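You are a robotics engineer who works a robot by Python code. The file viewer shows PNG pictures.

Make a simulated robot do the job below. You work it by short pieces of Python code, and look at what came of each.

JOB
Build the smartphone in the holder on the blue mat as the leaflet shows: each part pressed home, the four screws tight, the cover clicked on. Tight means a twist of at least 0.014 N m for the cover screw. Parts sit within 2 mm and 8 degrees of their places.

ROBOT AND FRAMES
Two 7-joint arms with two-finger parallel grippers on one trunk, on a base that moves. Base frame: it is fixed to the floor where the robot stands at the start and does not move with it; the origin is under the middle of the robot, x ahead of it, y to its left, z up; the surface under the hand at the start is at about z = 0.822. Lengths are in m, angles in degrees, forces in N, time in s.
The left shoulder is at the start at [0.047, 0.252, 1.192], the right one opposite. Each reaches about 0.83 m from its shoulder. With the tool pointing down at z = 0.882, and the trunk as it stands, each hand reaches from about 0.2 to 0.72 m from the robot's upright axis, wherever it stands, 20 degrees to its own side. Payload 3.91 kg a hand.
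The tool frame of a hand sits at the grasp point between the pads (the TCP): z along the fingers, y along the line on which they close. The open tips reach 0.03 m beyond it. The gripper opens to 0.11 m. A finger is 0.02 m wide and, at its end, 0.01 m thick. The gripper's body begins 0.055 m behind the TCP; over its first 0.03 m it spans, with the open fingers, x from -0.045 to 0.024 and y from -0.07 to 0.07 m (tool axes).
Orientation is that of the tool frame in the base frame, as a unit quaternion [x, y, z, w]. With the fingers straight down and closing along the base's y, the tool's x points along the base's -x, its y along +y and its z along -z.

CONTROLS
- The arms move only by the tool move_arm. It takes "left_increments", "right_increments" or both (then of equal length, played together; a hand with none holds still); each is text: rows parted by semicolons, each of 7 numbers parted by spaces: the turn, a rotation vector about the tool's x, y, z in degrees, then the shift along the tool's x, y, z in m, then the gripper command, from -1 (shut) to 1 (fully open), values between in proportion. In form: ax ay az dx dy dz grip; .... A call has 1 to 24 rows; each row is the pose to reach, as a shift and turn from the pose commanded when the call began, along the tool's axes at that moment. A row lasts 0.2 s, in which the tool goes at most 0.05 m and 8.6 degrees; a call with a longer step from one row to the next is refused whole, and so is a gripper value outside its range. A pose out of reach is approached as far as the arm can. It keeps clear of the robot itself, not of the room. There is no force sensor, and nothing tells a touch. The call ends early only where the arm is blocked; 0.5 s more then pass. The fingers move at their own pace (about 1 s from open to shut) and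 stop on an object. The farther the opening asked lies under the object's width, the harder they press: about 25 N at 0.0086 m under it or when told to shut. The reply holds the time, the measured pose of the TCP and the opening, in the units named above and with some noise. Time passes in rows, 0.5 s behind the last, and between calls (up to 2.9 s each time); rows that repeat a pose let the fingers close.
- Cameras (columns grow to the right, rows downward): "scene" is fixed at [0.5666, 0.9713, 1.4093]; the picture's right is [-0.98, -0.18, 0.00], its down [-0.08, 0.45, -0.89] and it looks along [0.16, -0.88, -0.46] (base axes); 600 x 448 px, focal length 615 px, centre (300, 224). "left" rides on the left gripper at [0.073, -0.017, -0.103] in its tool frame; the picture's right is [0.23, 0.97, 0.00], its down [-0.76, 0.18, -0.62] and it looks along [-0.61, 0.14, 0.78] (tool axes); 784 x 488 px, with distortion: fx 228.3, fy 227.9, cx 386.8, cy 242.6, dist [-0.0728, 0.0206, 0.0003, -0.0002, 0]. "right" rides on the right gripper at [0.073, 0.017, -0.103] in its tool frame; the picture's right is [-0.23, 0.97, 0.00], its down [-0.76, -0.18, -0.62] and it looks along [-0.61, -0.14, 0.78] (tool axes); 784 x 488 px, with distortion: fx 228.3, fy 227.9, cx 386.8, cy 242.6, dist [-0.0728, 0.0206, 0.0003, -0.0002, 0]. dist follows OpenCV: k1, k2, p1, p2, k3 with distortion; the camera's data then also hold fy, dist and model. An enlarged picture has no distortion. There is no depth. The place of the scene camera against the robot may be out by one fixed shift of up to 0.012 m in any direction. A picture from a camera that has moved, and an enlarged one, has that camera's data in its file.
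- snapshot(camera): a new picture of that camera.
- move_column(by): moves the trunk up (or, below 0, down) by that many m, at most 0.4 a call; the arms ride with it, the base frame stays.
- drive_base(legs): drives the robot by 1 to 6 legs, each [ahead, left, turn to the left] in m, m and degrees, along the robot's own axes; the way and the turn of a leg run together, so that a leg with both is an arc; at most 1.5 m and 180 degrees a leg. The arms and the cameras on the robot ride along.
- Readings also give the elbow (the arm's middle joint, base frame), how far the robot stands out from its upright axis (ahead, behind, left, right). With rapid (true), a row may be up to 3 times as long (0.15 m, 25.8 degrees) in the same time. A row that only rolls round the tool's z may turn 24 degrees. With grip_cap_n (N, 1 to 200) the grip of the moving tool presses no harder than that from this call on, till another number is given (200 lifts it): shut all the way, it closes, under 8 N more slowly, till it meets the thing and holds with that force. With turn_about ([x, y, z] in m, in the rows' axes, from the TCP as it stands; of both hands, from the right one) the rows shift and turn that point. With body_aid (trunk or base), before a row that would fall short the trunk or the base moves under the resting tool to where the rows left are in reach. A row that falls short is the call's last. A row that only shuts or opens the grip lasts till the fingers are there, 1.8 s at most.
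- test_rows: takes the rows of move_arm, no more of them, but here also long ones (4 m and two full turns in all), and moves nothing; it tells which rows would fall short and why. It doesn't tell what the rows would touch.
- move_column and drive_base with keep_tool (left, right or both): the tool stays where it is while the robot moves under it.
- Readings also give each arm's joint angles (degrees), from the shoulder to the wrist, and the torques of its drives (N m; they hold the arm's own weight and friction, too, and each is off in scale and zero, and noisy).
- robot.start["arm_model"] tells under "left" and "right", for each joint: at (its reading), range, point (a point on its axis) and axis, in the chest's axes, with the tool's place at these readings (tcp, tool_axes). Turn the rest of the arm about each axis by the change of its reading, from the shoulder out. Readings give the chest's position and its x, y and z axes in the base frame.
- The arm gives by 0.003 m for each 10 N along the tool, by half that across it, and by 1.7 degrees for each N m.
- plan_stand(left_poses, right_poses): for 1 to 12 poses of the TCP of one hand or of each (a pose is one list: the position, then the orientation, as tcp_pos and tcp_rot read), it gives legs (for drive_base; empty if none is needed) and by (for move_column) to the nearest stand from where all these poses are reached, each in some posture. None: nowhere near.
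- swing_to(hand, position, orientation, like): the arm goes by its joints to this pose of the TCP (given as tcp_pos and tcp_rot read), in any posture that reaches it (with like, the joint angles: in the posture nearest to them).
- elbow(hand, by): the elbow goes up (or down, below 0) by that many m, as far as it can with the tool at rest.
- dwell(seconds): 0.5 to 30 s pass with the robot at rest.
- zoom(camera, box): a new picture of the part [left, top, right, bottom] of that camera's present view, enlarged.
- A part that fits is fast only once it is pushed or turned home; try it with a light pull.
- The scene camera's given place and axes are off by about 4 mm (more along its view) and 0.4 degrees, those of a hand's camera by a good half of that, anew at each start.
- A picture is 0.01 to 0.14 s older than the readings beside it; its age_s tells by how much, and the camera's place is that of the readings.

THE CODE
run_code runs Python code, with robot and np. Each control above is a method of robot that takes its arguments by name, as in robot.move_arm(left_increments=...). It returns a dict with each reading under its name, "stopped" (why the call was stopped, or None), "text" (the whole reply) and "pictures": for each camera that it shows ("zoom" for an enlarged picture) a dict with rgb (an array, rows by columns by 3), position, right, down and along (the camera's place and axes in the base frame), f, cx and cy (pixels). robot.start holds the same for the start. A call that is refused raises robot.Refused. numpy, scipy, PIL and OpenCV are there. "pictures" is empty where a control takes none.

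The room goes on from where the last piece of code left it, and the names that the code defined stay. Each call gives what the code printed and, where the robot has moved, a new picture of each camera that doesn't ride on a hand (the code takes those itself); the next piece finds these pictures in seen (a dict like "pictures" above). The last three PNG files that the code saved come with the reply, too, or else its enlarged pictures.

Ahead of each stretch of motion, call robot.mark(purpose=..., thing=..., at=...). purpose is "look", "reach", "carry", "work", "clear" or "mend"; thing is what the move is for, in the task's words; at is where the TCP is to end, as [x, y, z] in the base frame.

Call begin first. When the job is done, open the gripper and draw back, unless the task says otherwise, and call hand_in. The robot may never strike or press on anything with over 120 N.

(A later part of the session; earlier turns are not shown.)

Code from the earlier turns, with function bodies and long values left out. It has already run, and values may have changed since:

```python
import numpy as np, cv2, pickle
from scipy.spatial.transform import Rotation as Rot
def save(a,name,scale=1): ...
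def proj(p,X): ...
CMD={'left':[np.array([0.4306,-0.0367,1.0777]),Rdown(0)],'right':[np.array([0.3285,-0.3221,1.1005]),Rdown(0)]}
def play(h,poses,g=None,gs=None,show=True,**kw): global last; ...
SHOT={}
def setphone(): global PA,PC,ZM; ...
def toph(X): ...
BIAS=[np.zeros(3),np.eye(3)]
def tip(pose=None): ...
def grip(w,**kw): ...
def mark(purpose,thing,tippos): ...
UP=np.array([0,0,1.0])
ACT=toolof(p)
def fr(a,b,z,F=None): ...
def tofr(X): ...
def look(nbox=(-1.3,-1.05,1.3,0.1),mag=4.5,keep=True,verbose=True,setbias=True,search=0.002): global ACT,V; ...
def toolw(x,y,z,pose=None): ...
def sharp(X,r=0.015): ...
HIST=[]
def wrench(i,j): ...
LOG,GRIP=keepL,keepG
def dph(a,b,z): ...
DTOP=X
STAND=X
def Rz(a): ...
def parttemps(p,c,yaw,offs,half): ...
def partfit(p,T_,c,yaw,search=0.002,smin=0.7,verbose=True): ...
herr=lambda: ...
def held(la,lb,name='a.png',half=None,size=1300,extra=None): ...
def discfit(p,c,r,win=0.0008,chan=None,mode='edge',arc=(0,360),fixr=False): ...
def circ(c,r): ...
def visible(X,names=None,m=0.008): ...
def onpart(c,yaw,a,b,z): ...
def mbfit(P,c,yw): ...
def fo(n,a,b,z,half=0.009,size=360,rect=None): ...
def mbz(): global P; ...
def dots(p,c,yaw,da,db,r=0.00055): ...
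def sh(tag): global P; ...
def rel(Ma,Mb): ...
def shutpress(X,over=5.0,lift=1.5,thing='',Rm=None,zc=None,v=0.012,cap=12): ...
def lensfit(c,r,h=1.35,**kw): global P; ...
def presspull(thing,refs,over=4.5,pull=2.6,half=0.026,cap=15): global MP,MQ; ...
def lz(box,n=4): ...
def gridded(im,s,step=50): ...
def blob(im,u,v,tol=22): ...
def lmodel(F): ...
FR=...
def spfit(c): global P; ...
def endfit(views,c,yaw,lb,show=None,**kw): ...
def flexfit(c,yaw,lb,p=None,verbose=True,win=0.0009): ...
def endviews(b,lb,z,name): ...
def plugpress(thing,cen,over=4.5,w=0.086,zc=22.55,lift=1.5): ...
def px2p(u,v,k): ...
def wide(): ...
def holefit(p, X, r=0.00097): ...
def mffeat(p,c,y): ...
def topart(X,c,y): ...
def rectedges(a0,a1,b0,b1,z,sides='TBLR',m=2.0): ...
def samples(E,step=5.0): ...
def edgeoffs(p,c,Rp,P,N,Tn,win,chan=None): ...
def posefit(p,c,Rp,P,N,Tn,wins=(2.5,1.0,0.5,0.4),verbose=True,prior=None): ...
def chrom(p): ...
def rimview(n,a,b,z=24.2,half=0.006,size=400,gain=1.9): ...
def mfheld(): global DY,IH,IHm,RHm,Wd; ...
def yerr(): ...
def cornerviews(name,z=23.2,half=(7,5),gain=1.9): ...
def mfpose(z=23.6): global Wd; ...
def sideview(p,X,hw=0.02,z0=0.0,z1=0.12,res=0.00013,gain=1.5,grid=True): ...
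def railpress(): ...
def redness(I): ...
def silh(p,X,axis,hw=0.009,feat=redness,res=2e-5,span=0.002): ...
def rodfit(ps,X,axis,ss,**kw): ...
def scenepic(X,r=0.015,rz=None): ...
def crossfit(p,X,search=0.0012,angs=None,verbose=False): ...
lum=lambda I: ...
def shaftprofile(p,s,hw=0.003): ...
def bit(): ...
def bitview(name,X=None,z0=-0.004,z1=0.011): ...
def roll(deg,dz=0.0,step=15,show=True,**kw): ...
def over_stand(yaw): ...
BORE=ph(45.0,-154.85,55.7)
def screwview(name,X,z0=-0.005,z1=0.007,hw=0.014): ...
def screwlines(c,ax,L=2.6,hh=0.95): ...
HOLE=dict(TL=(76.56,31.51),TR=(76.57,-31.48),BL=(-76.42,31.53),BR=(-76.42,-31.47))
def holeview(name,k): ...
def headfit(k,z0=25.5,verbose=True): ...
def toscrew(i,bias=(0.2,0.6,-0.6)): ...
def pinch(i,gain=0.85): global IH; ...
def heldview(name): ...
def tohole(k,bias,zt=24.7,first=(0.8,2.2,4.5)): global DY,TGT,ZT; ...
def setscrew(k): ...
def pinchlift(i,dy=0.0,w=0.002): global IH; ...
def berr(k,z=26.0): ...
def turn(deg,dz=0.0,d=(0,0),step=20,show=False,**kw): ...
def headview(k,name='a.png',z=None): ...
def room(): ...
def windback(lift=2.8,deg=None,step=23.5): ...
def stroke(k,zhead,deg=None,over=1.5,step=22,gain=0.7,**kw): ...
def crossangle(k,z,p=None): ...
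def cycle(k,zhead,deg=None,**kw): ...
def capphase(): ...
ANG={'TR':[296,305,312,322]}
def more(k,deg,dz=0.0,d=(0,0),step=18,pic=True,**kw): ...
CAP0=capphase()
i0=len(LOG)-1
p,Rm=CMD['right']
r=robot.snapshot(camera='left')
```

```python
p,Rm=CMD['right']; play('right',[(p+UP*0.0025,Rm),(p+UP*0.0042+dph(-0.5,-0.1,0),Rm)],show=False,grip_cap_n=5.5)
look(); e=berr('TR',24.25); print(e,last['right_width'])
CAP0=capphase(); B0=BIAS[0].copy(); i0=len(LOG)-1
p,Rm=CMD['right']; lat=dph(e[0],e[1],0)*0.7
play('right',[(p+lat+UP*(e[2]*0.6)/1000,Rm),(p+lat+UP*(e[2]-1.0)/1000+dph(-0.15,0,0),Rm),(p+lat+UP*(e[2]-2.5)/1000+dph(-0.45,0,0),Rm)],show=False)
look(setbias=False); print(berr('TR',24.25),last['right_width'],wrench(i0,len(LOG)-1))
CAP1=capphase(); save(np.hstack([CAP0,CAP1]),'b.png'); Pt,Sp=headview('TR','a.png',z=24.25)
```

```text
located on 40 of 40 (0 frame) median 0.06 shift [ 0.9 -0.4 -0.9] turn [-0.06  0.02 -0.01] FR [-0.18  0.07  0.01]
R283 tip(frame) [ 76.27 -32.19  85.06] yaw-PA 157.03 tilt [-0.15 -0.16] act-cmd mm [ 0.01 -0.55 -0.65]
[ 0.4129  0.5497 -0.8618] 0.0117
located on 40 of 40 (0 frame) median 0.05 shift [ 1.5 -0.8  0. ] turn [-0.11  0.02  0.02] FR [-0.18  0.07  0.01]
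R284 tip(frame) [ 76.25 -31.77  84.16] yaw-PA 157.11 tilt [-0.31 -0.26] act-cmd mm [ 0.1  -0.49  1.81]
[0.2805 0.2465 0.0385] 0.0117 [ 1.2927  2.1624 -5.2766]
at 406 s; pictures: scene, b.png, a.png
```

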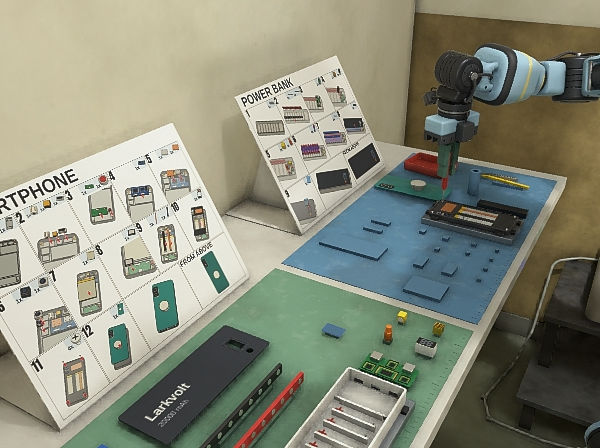

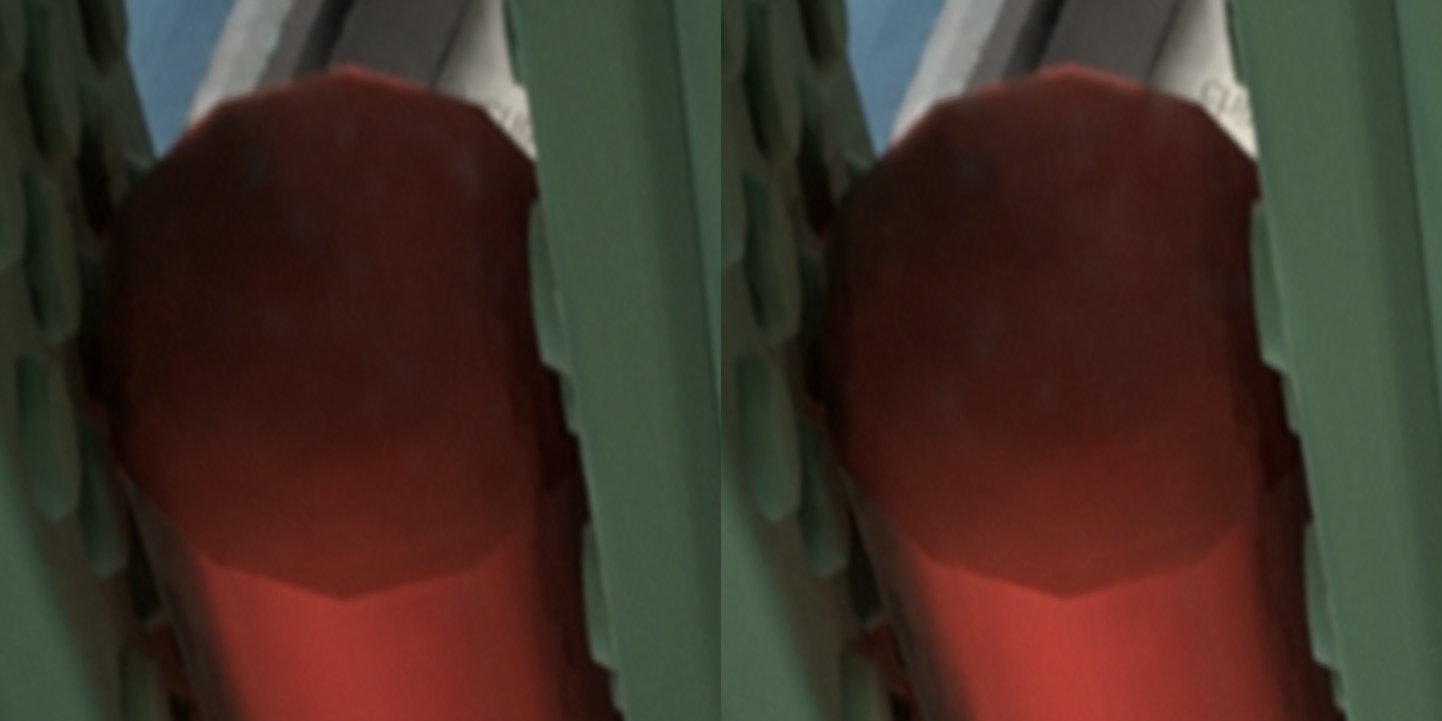

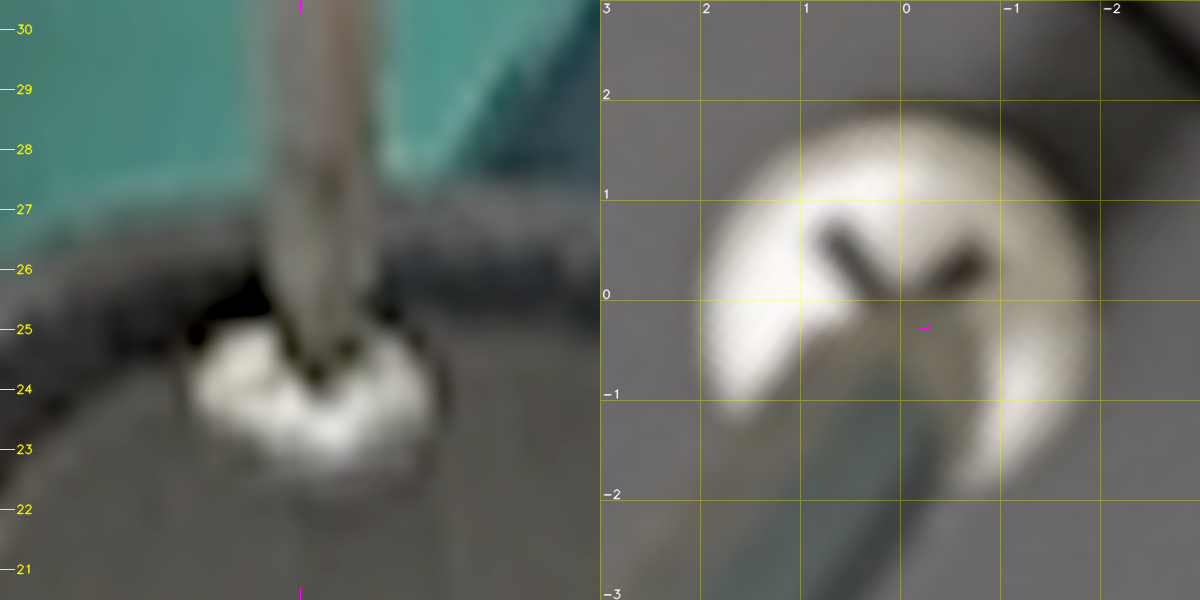

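```python
i0=len(LOG)-1; z0=tofr(tip())[2]
more('TR',36,dz=4.0,d=(-0.2,0),step=4.5,pic=False)
print('slide %.2f'%(z0-tofr(tip())[2]),wrench(i0,len(LOG)-1))
CAP2=capphase(); save(np.hstack([CAP1,CAP2]),'b.png'); Pt,Sp=headview('TR','a.png',z=24.25); print(crossangle('TR',24.25))
```

```text
TR cross 27 -> 15 turned 36 lag mod 90: 24 bit err [ 0.76 -0.29] z 20.03 over 1.62 w 0.0117 room [60.0, -290.0] tq 0.12
slide 4.19 [-2.1999 -1.9653  0.008 ]
(28, array([-0.1362,  0.189 ]))
at 408 s; pictures: scene, b.png, a.png
```

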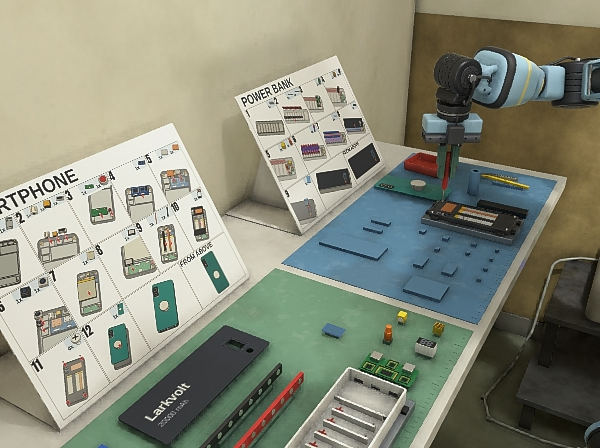

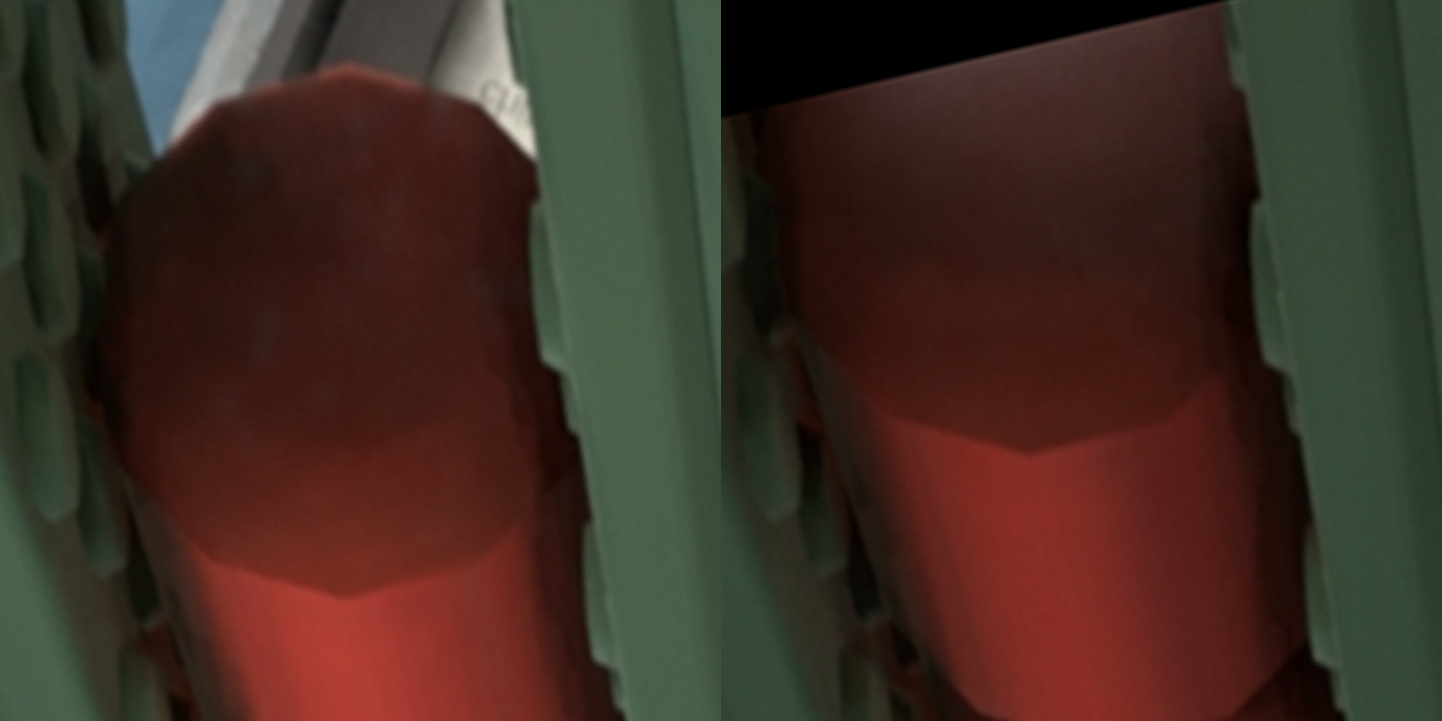

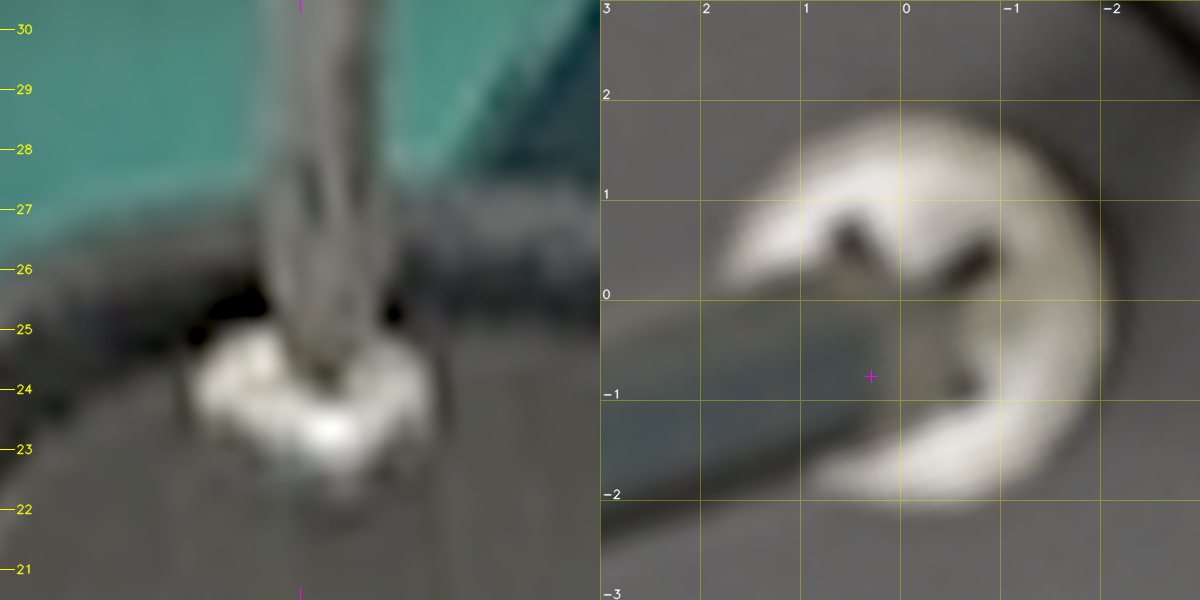

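```python
TIP=np.array([-0.4,-0.1,85.72])
def tooltop(p,act,tipv,half=0.003,size=600):
    "view along the hand camera's ray, laid on the tool's x-y plane at the bit (tool +x down)"
    g=np.linspace(-half,half,size); A,B=np.meshgrid(g,g,indexing='ij'); X=toolw(*tipv,pose=act)
    P=X+A[...,None]*act[1][:,0]+B[...,None]*act[1][:,1]; uv=proj(p,P).astype(np.float32)
    im=cv2.remap(p['rgb'],uv[...,0],uv[...,1],cv2.INTER_CUBIC); return (255*(im/255.)**(1/1.4)).astype(np.uint8)
ims=[]
for h_ in HIST:
    if h_['n'] in ('R266','R272','R283') and h_['n'] in SHOT:
        ims.append(tooltop(SHOT[h_['n']]['p'],h_['act'],[-0.4,-0.1,90.95 if h_['n']!='R283' else 89.95],size=450))
ims.append(tooltop(Pt,ACT,TIP,size=450))
save(np.hstack(ims),'a.png')
X=toolw(1.0,0,-25.0); p_=sharp(X,0.014)
def capat(p,z,act):
    X=toolw(1.0,0,z,pose=act); g=np.arange(-360,361)*0.025; A,B=np.meshgrid(g,g,indexing='ij')
    uv=proj(p,X+(A[...,None]*act[1][:,0]+B[...,None]*act[1][:,1])/1000).astype(np.float32); return cv2.remap(p['rgb'],uv[...,0],uv[...,1],cv2.INTER_CUBIC)
save(np.hstack([CAP1,capat(p_,-24.1,ACT)]),'b.png')
```

```text
at 408 s; pictures: a.png, b.png
```

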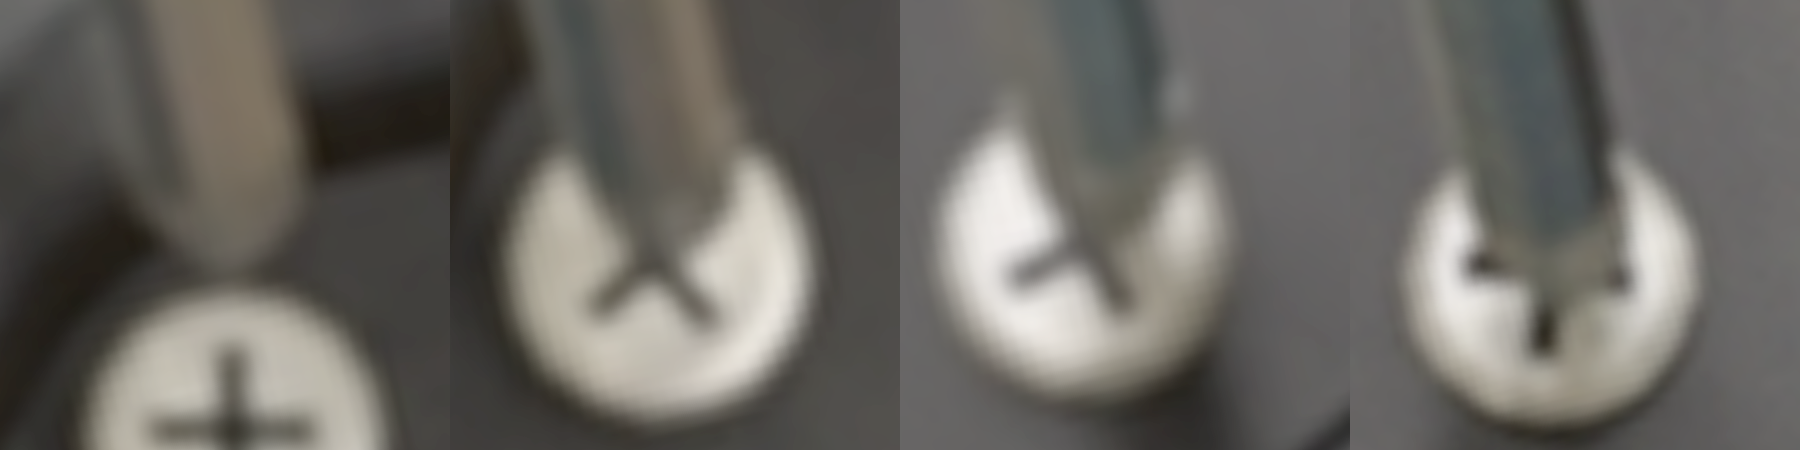

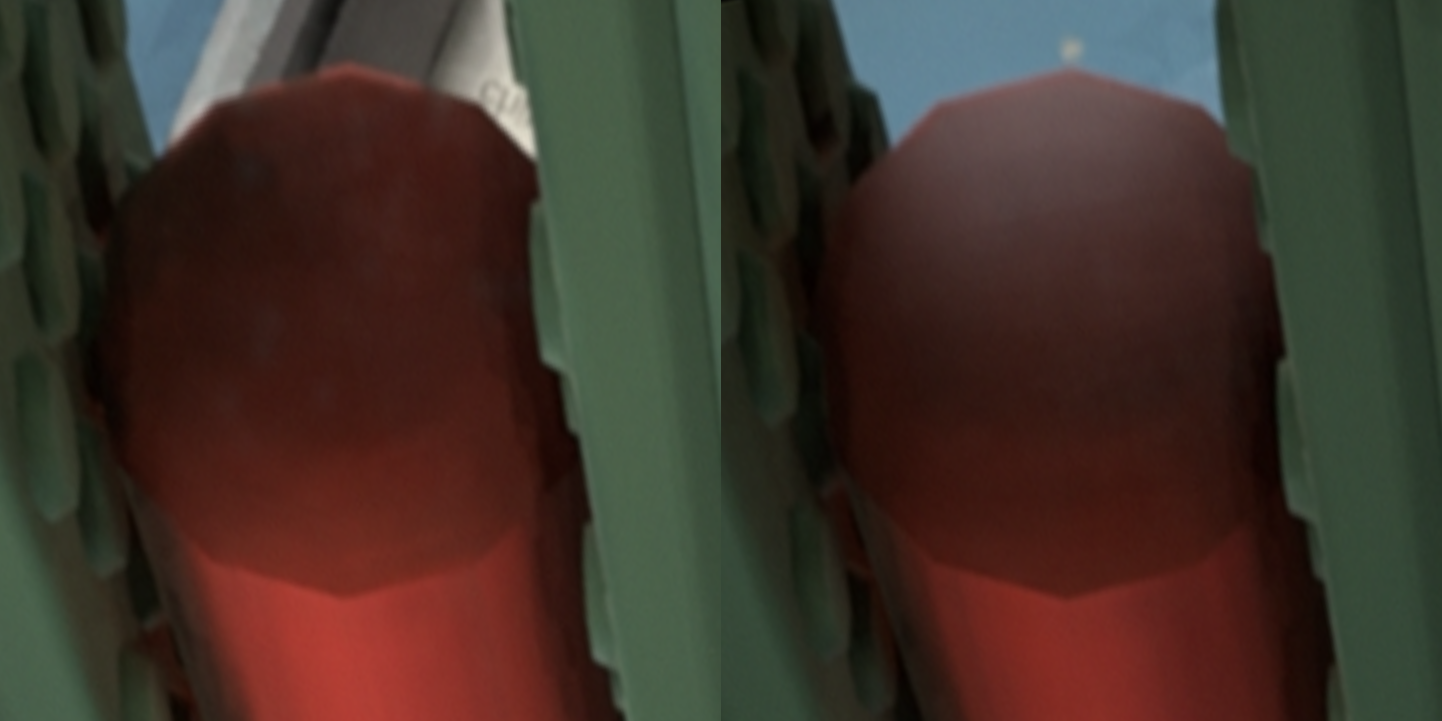

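```python
import time, inspect
s=robot.snapshot(camera='scene')['pictures']['scene']; save(cv2.resize(s['rgb'],None,fx=2,fy=2,interpolation=cv2.INTER_CUBIC),'a.png')
s=robot.snapshot(camera='right')['pictures']['right']; save(cv2.resize(s['rgb'],None,fx=1.6,fy=1.6,interpolation=cv2.INTER_CUBIC),'b.png')
s=robot.snapshot(camera='left')['pictures']['left']; save(cv2.resize(s['rgb'],None,fx=1.6,fy=1.6,interpolation=cv2.INTER_CUBIC),'c.png')
```

```text
at 408 s; pictures: a.png, b.png, c.png
```

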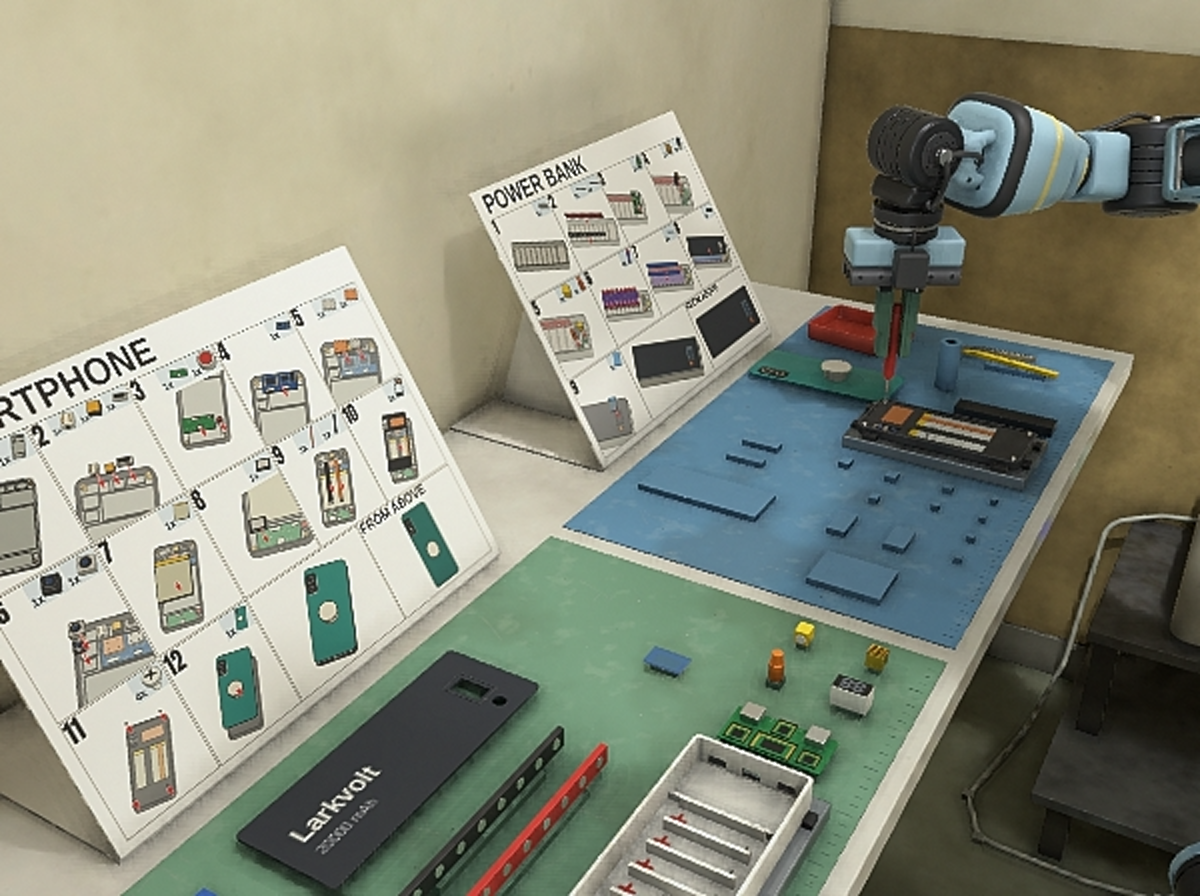

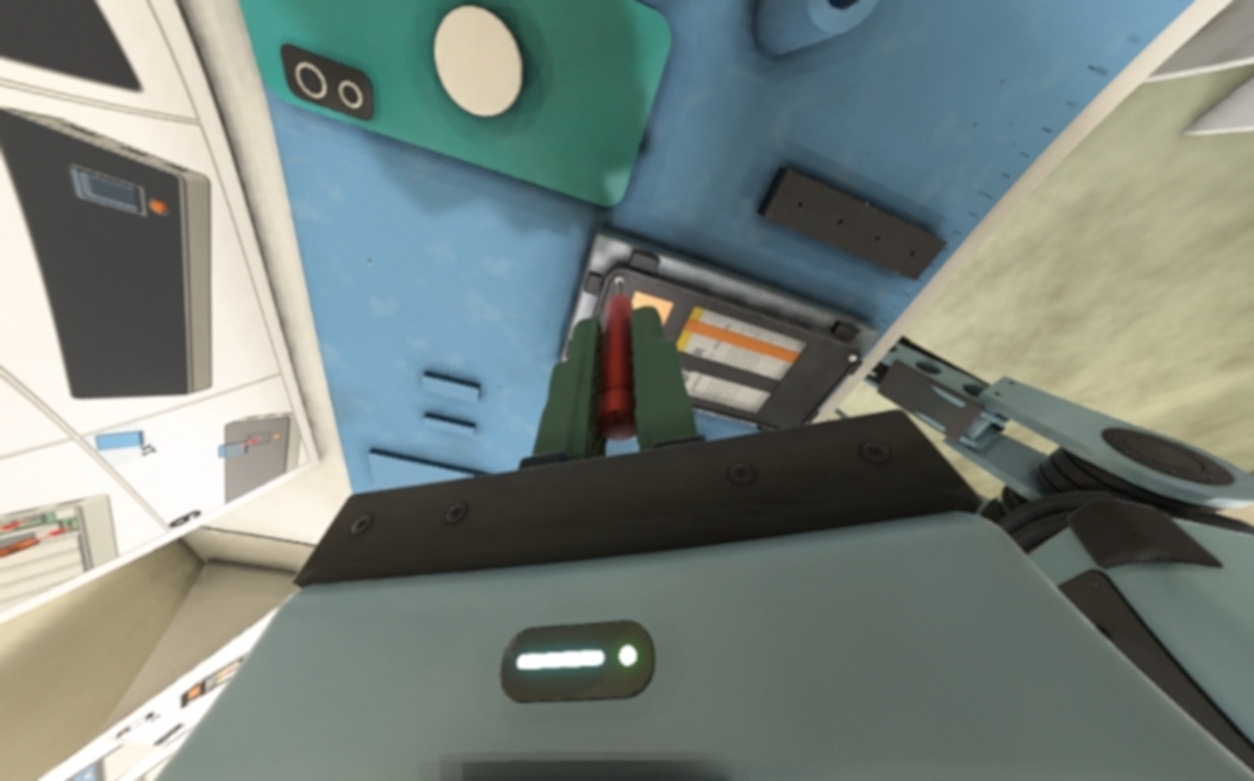

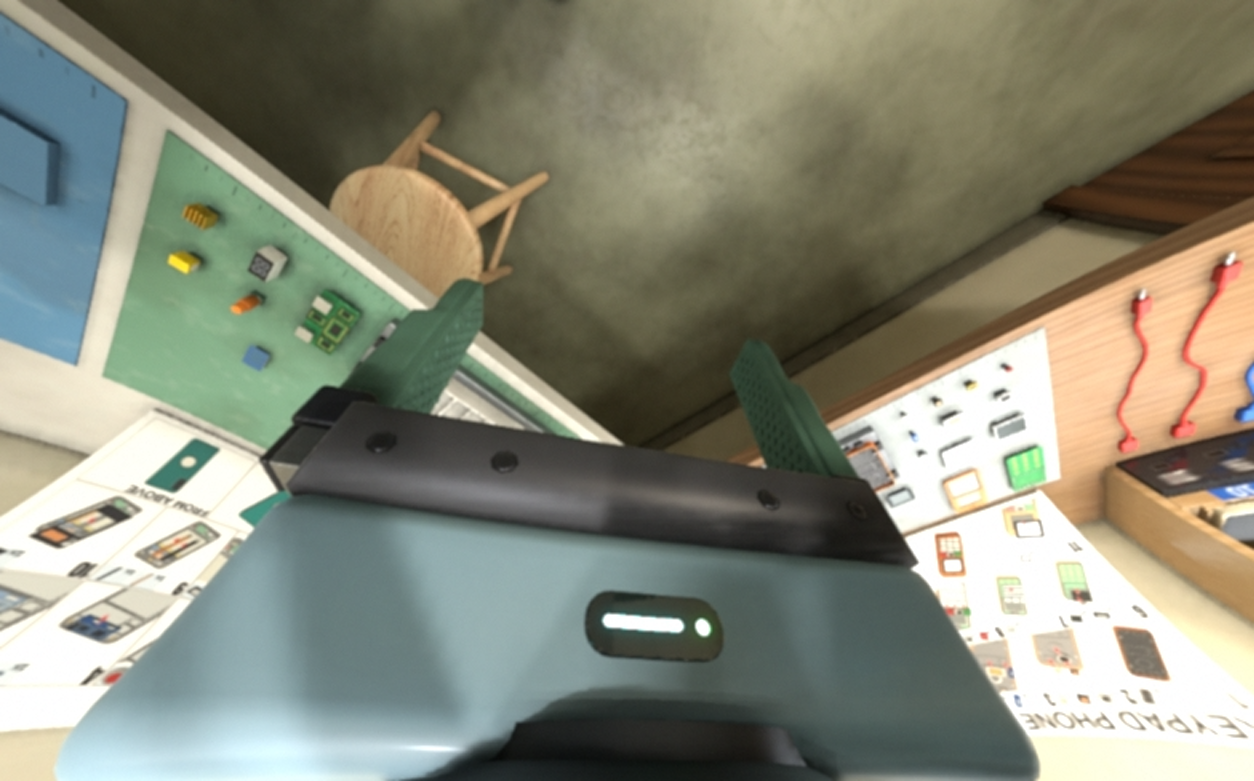

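```python
look(setbias=False,verbose=False)
print('before',berr('TR',tofr(bit())[2]).round(2),tofr(bit()).round(2),(ACT[0]-CMD['right'][0]).round(4),last['right_width'])
P0_,S0_=headview('TR','a.png'); C0_=capphase()
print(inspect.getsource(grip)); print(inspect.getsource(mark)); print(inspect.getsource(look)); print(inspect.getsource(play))
```

```text
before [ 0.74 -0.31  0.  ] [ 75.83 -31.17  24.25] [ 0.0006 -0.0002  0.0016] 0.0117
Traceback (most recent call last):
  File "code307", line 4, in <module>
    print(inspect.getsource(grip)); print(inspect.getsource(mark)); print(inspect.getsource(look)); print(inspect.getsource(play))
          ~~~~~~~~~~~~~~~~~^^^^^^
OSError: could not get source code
at 408 s; pictures: a.png
```

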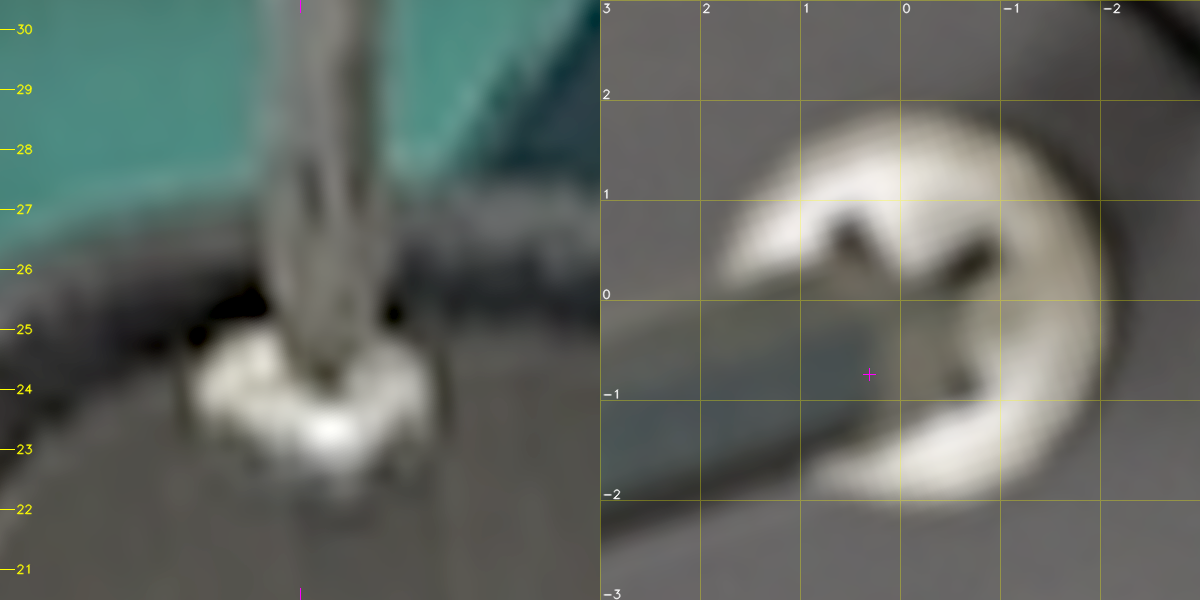

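```python
print(HOLE, BORE, toph(BORE), toph(STAND), toph(DTOP))
```

```text
{'TL': (76.56, 31.51), 'TR': (76.57, -31.48), 'BL': (-76.42, 31.53), 'BR': (-76.42, -31.47)} [ 0.4049 -0.3631  0.8765] [  45.   -154.85   55.7 ] [  44.8707 -155.0393   55.6636] [  44.1771 -154.6674  110.9914]
at 408 s; pictures: none, as the robot has not moved
```

```python
mark('work','top-right screw',tip())
p,Rm=CMD['right']
play('right',[(p,Rm),(p+dph(0.3,-0.1,0),Rm)],g=-1.0,show=False,grip_cap_n=22)
look(setbias=False,verbose=False); print('w',last['right_width'],berr('TR',tofr(bit())[2]).round(2),tofr(bit()).round(2),((ACT[0]-CMD['right'][0])*1000).round(2))
P1_,S1_=headview('TR','a.png'); C1_=capphase()
save(np.hstack([C0_,C1_]),'b.png')
```

```text
w 0.0114 [ 0.73 -0.33  0.  ] [ 75.84 -31.15  24.25] [0.03 0.07 1.62]
at 408 s; pictures: scene, a.png, b.png
```

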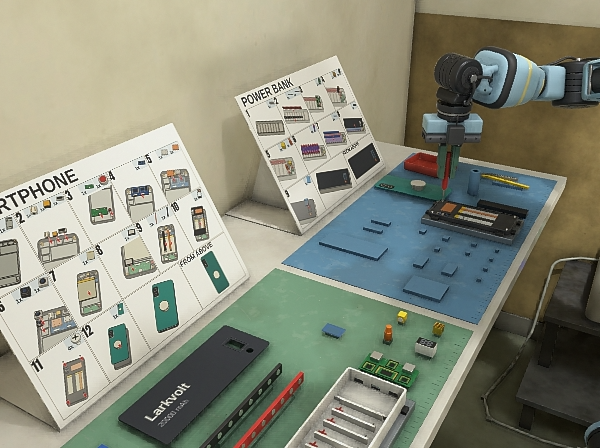

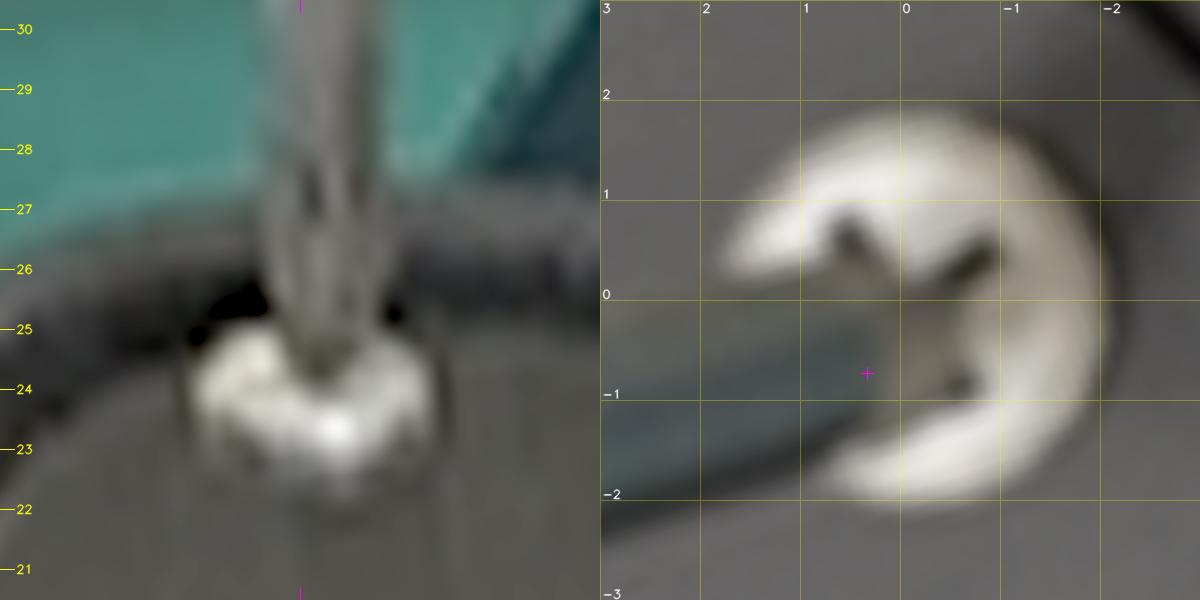

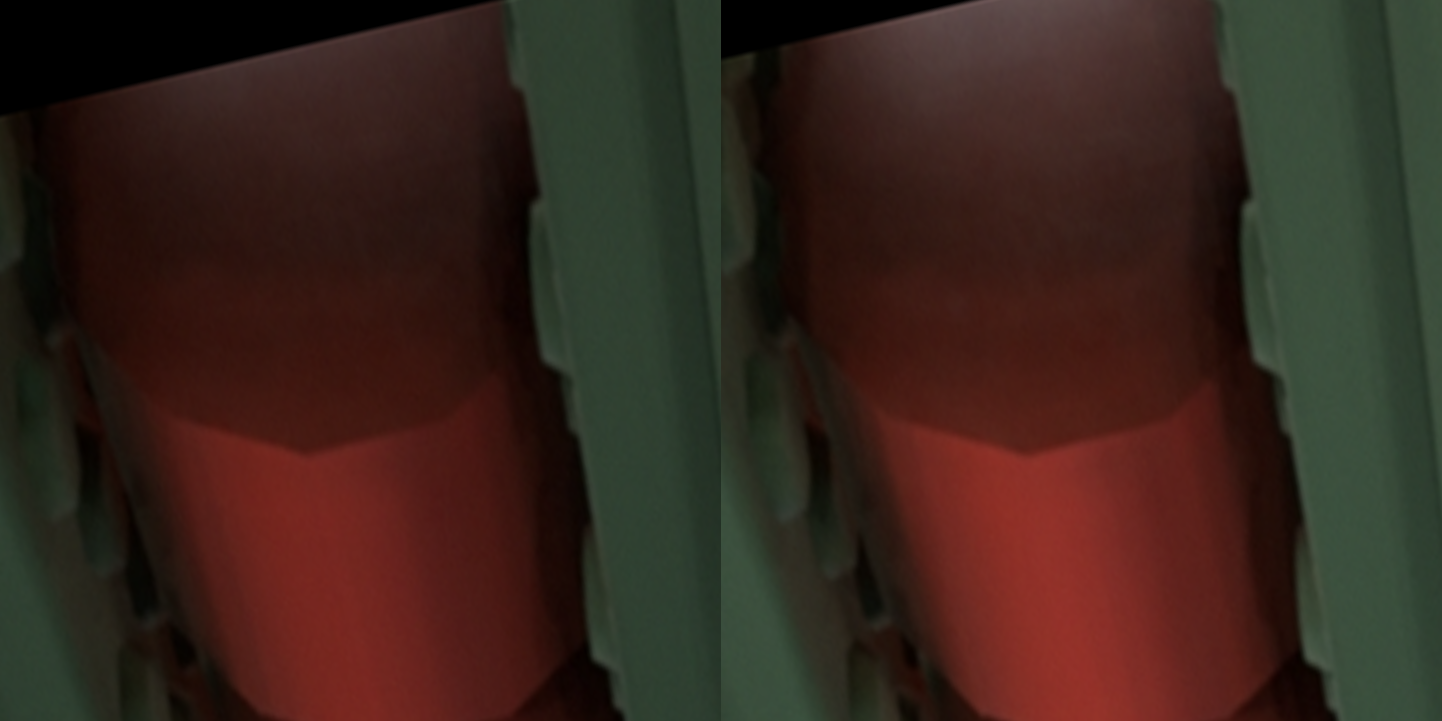

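```python
p,Rm=CMD['right']; ps=[(p-UP*0.0013,Rm),(p-UP*0.0025,Rm)]; q=ps[-1][0]
for k in range(1,5):
    R2=Rm@Rot.from_euler('z',10*k,degrees=True).as_matrix(); ps.append((q+(Rm-R2)@TIP/1000,R2))
play('right',ps,show=False)
look(setbias=False,verbose=False); print('w',last['right_width'],berr('TR',tofr(bit())[2]).round(2),tofr(bit()).round(2),((ACT[0]-CMD['right'][0])*1000).round(2),room(),FR)
P2_,S2_=headview('TR','a.png',z=24.25); C2_=capphase()
save(np.hstack([C1_,C2_]),'b.png')
```

```text
w 0.0114 [0.73 0.08 0.  ] [ 75.84 -31.56  24.21] [-0.46 -0.42  4.08] [20.0, -330.0] [-0.2889  0.1005  0.0036]
at 410 s; pictures: scene, a.png, b.png
```

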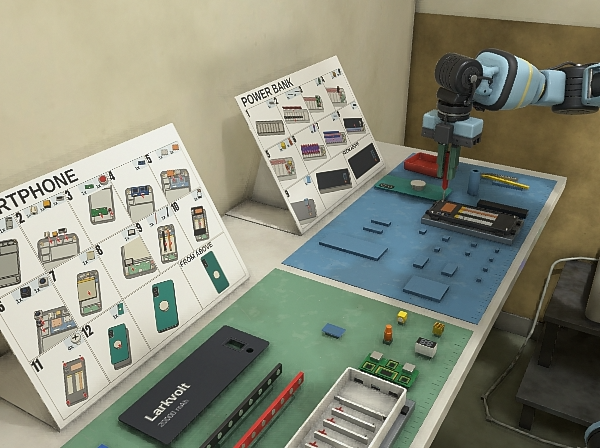

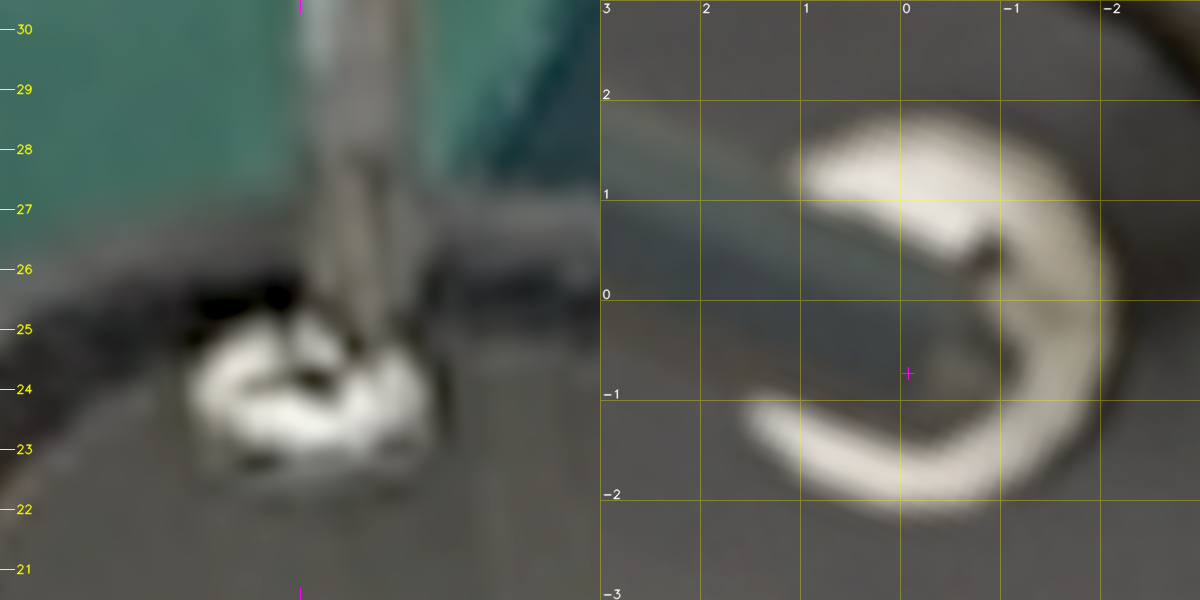

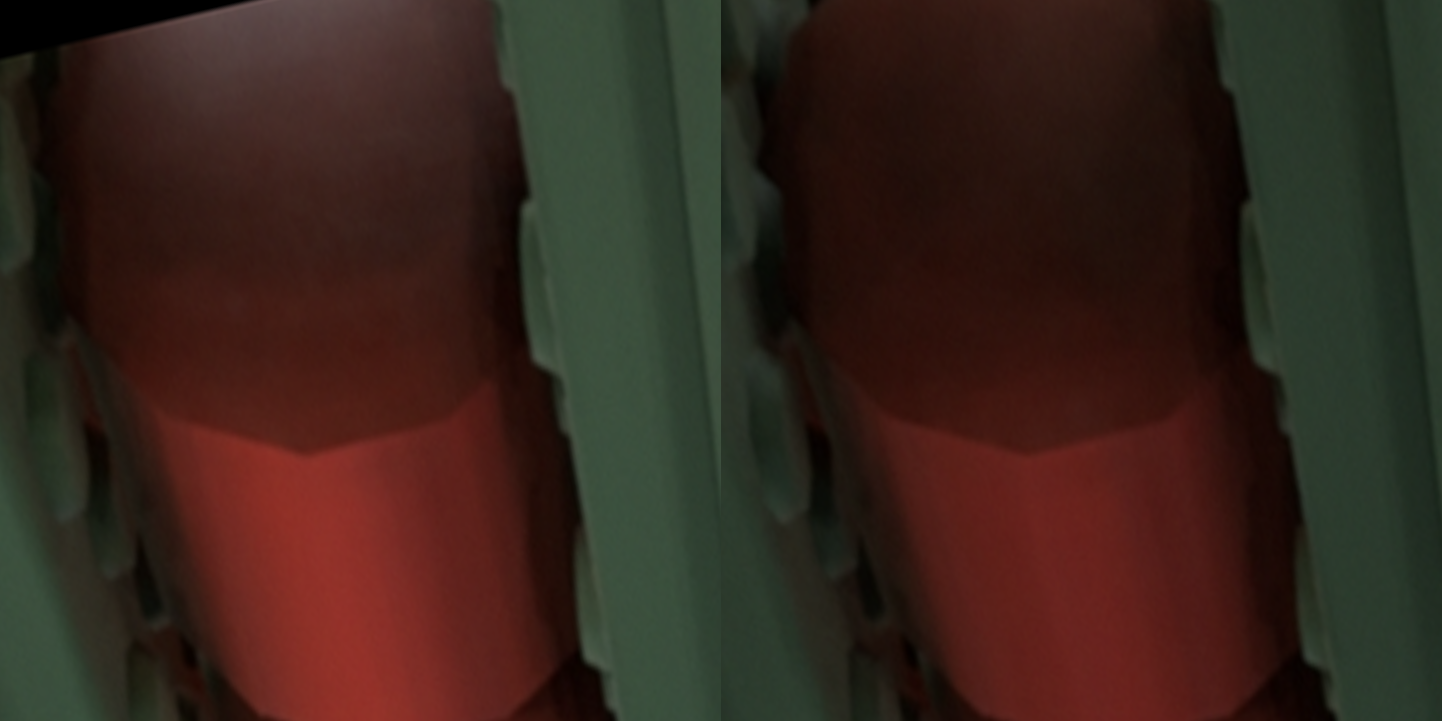

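```python
def lat(p,X,zs,hw=0.003,res=1e-5):
    d=X-p['position']; d[2]=0; d/=np.linalg.norm(d); r=np.array([d[1],-d[0],0]); us=np.arange(-hw,hw,res)
    P=np.r_[X[:2],ZM]+r*us[None,:,None]+UP*np.asarray(zs)[:,None,None]/1000; uv=proj(p,P).astype(np.float32)
    return us*1000,cv2.remap(p['rgb'],uv[...,0],uv[...,1],cv2.INTER_CUBIC).astype(float),r
X=fr(*HOLE['TR'],24.25)
ims=[]
for p_ in (P1_,P2_,S1_,S2_):
    ims.append(sideview(p_,X,hw=0.003,z0=0.020,z1=0.034,res=0.014/840)[:840,:360])
save(np.hstack(ims),'a.png')
for nm,p_,h_ in (('P1',P1_,HIST[-2]),('P2',P2_,HIST[-1]),('S1',S1_,HIST[-2]),('S2',S2_,HIST[-1])):
    us,I,r=lat(p_,X,[28]); b_=toolw(*TIP,pose=h_['act']); print(nm,'model bit lateral %.2f'%((b_-X)@r*1000),'r in tool',(h_['act'][1].T@r).round(2))
```

```text
P1 model bit lateral -0.50 r in tool [ 0.24 -0.97  0.  ]
P2 model bit lateral -0.64 r in tool [ 0.24 -0.97  0.  ]
S1 model bit lateral 0.51 r in tool [-0.26  0.97 -0.  ]
S2 model bit lateral 0.72 r in tool [ 0.42  0.91 -0.01]
at 410 s; pictures: a.png
```

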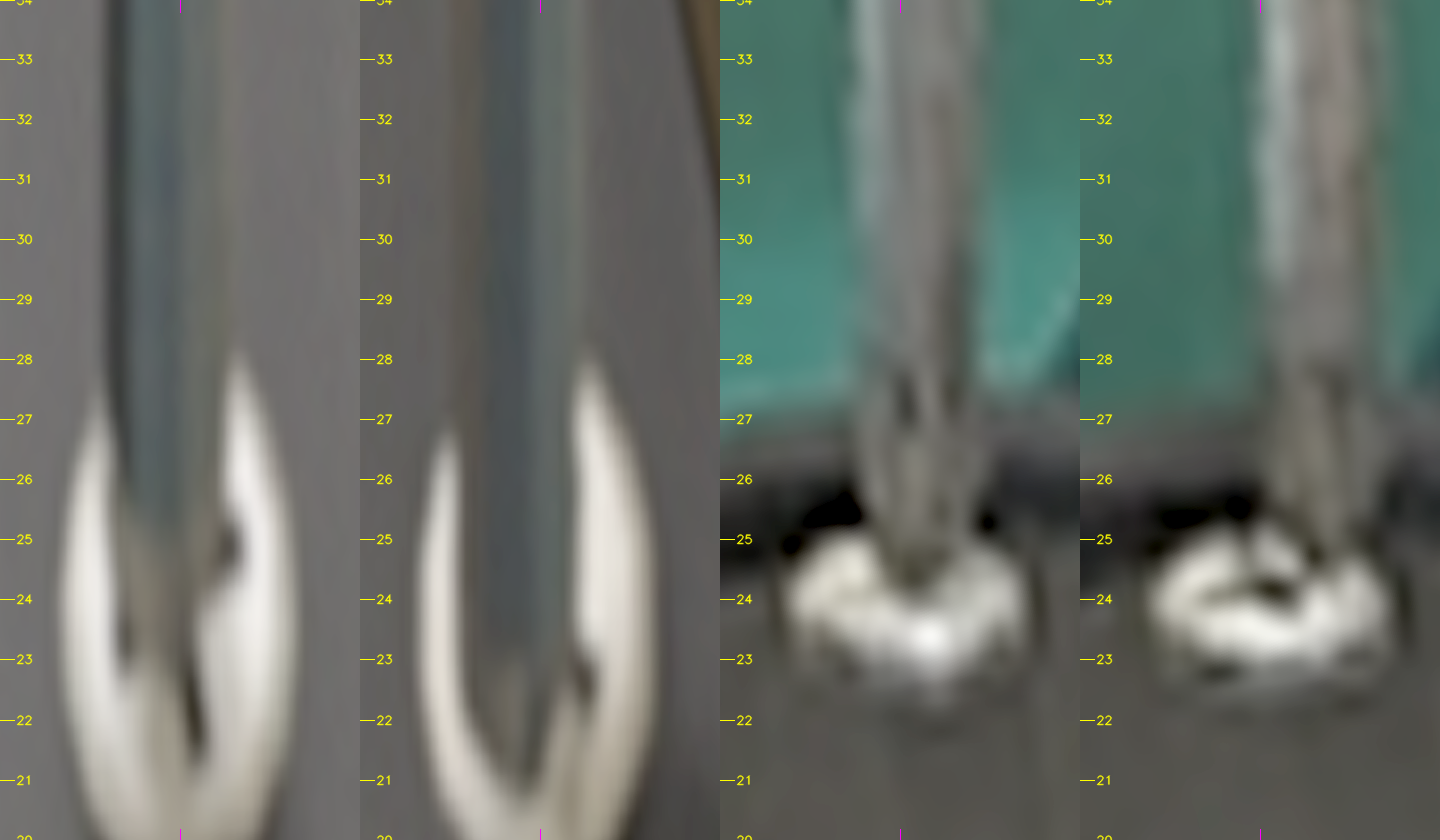

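```python
mark('mend','top-right screw',tip())
p,Rm=CMD['right']; q=p+UP*0.0085; ps=[(p+UP*0.004,Rm),(p+UP*0.0075,Rm)]
for k in range(1,6):
    R2=Rm@Rot.from_euler('z',-22*k,degrees=True).as_matrix(); ps.append((q+(Rm-R2)@TIP/1000,R2))
play('right',ps,show=False)
look(); print('bit',tofr(bit()).round(2),berr('TR',24.25).round(2),room())
P3_,S3_=headview('TR','a.png',z=24.25)
z_,an_,_=headfit('TR',24.25)
X=fr(*HOLE['TR'],24.25)
save(np.hstack([sideview(p_,bit(),hw=0.003,z0=0.020,z1=0.034,res=0.014/840)[:840,:360] for p_ in (P3_,S3_)]),'b.png')
```

```text
located on 27 of 27 (1 frame) median 0.05 shift [ 0.1 -0.6 -1.1] turn [ 0.    0.01 -0.07] FR [-0.29  0.1   0.  ]
R289 tip(frame) [ 76.87 -31.35  83.  ] yaw-PA 191.17 tilt [-0.27 -0.06] act-cmd mm [ 0.63 -0.33 -1.35]
bit [ 76.61 -31.55  27.28] [-0.04  0.07 -3.03] [130.0, -220.0]
TR head z 24.98 side 0.07 angle 36.0 score 0.61
at 411 s; pictures: scene, a.png, b.png
```

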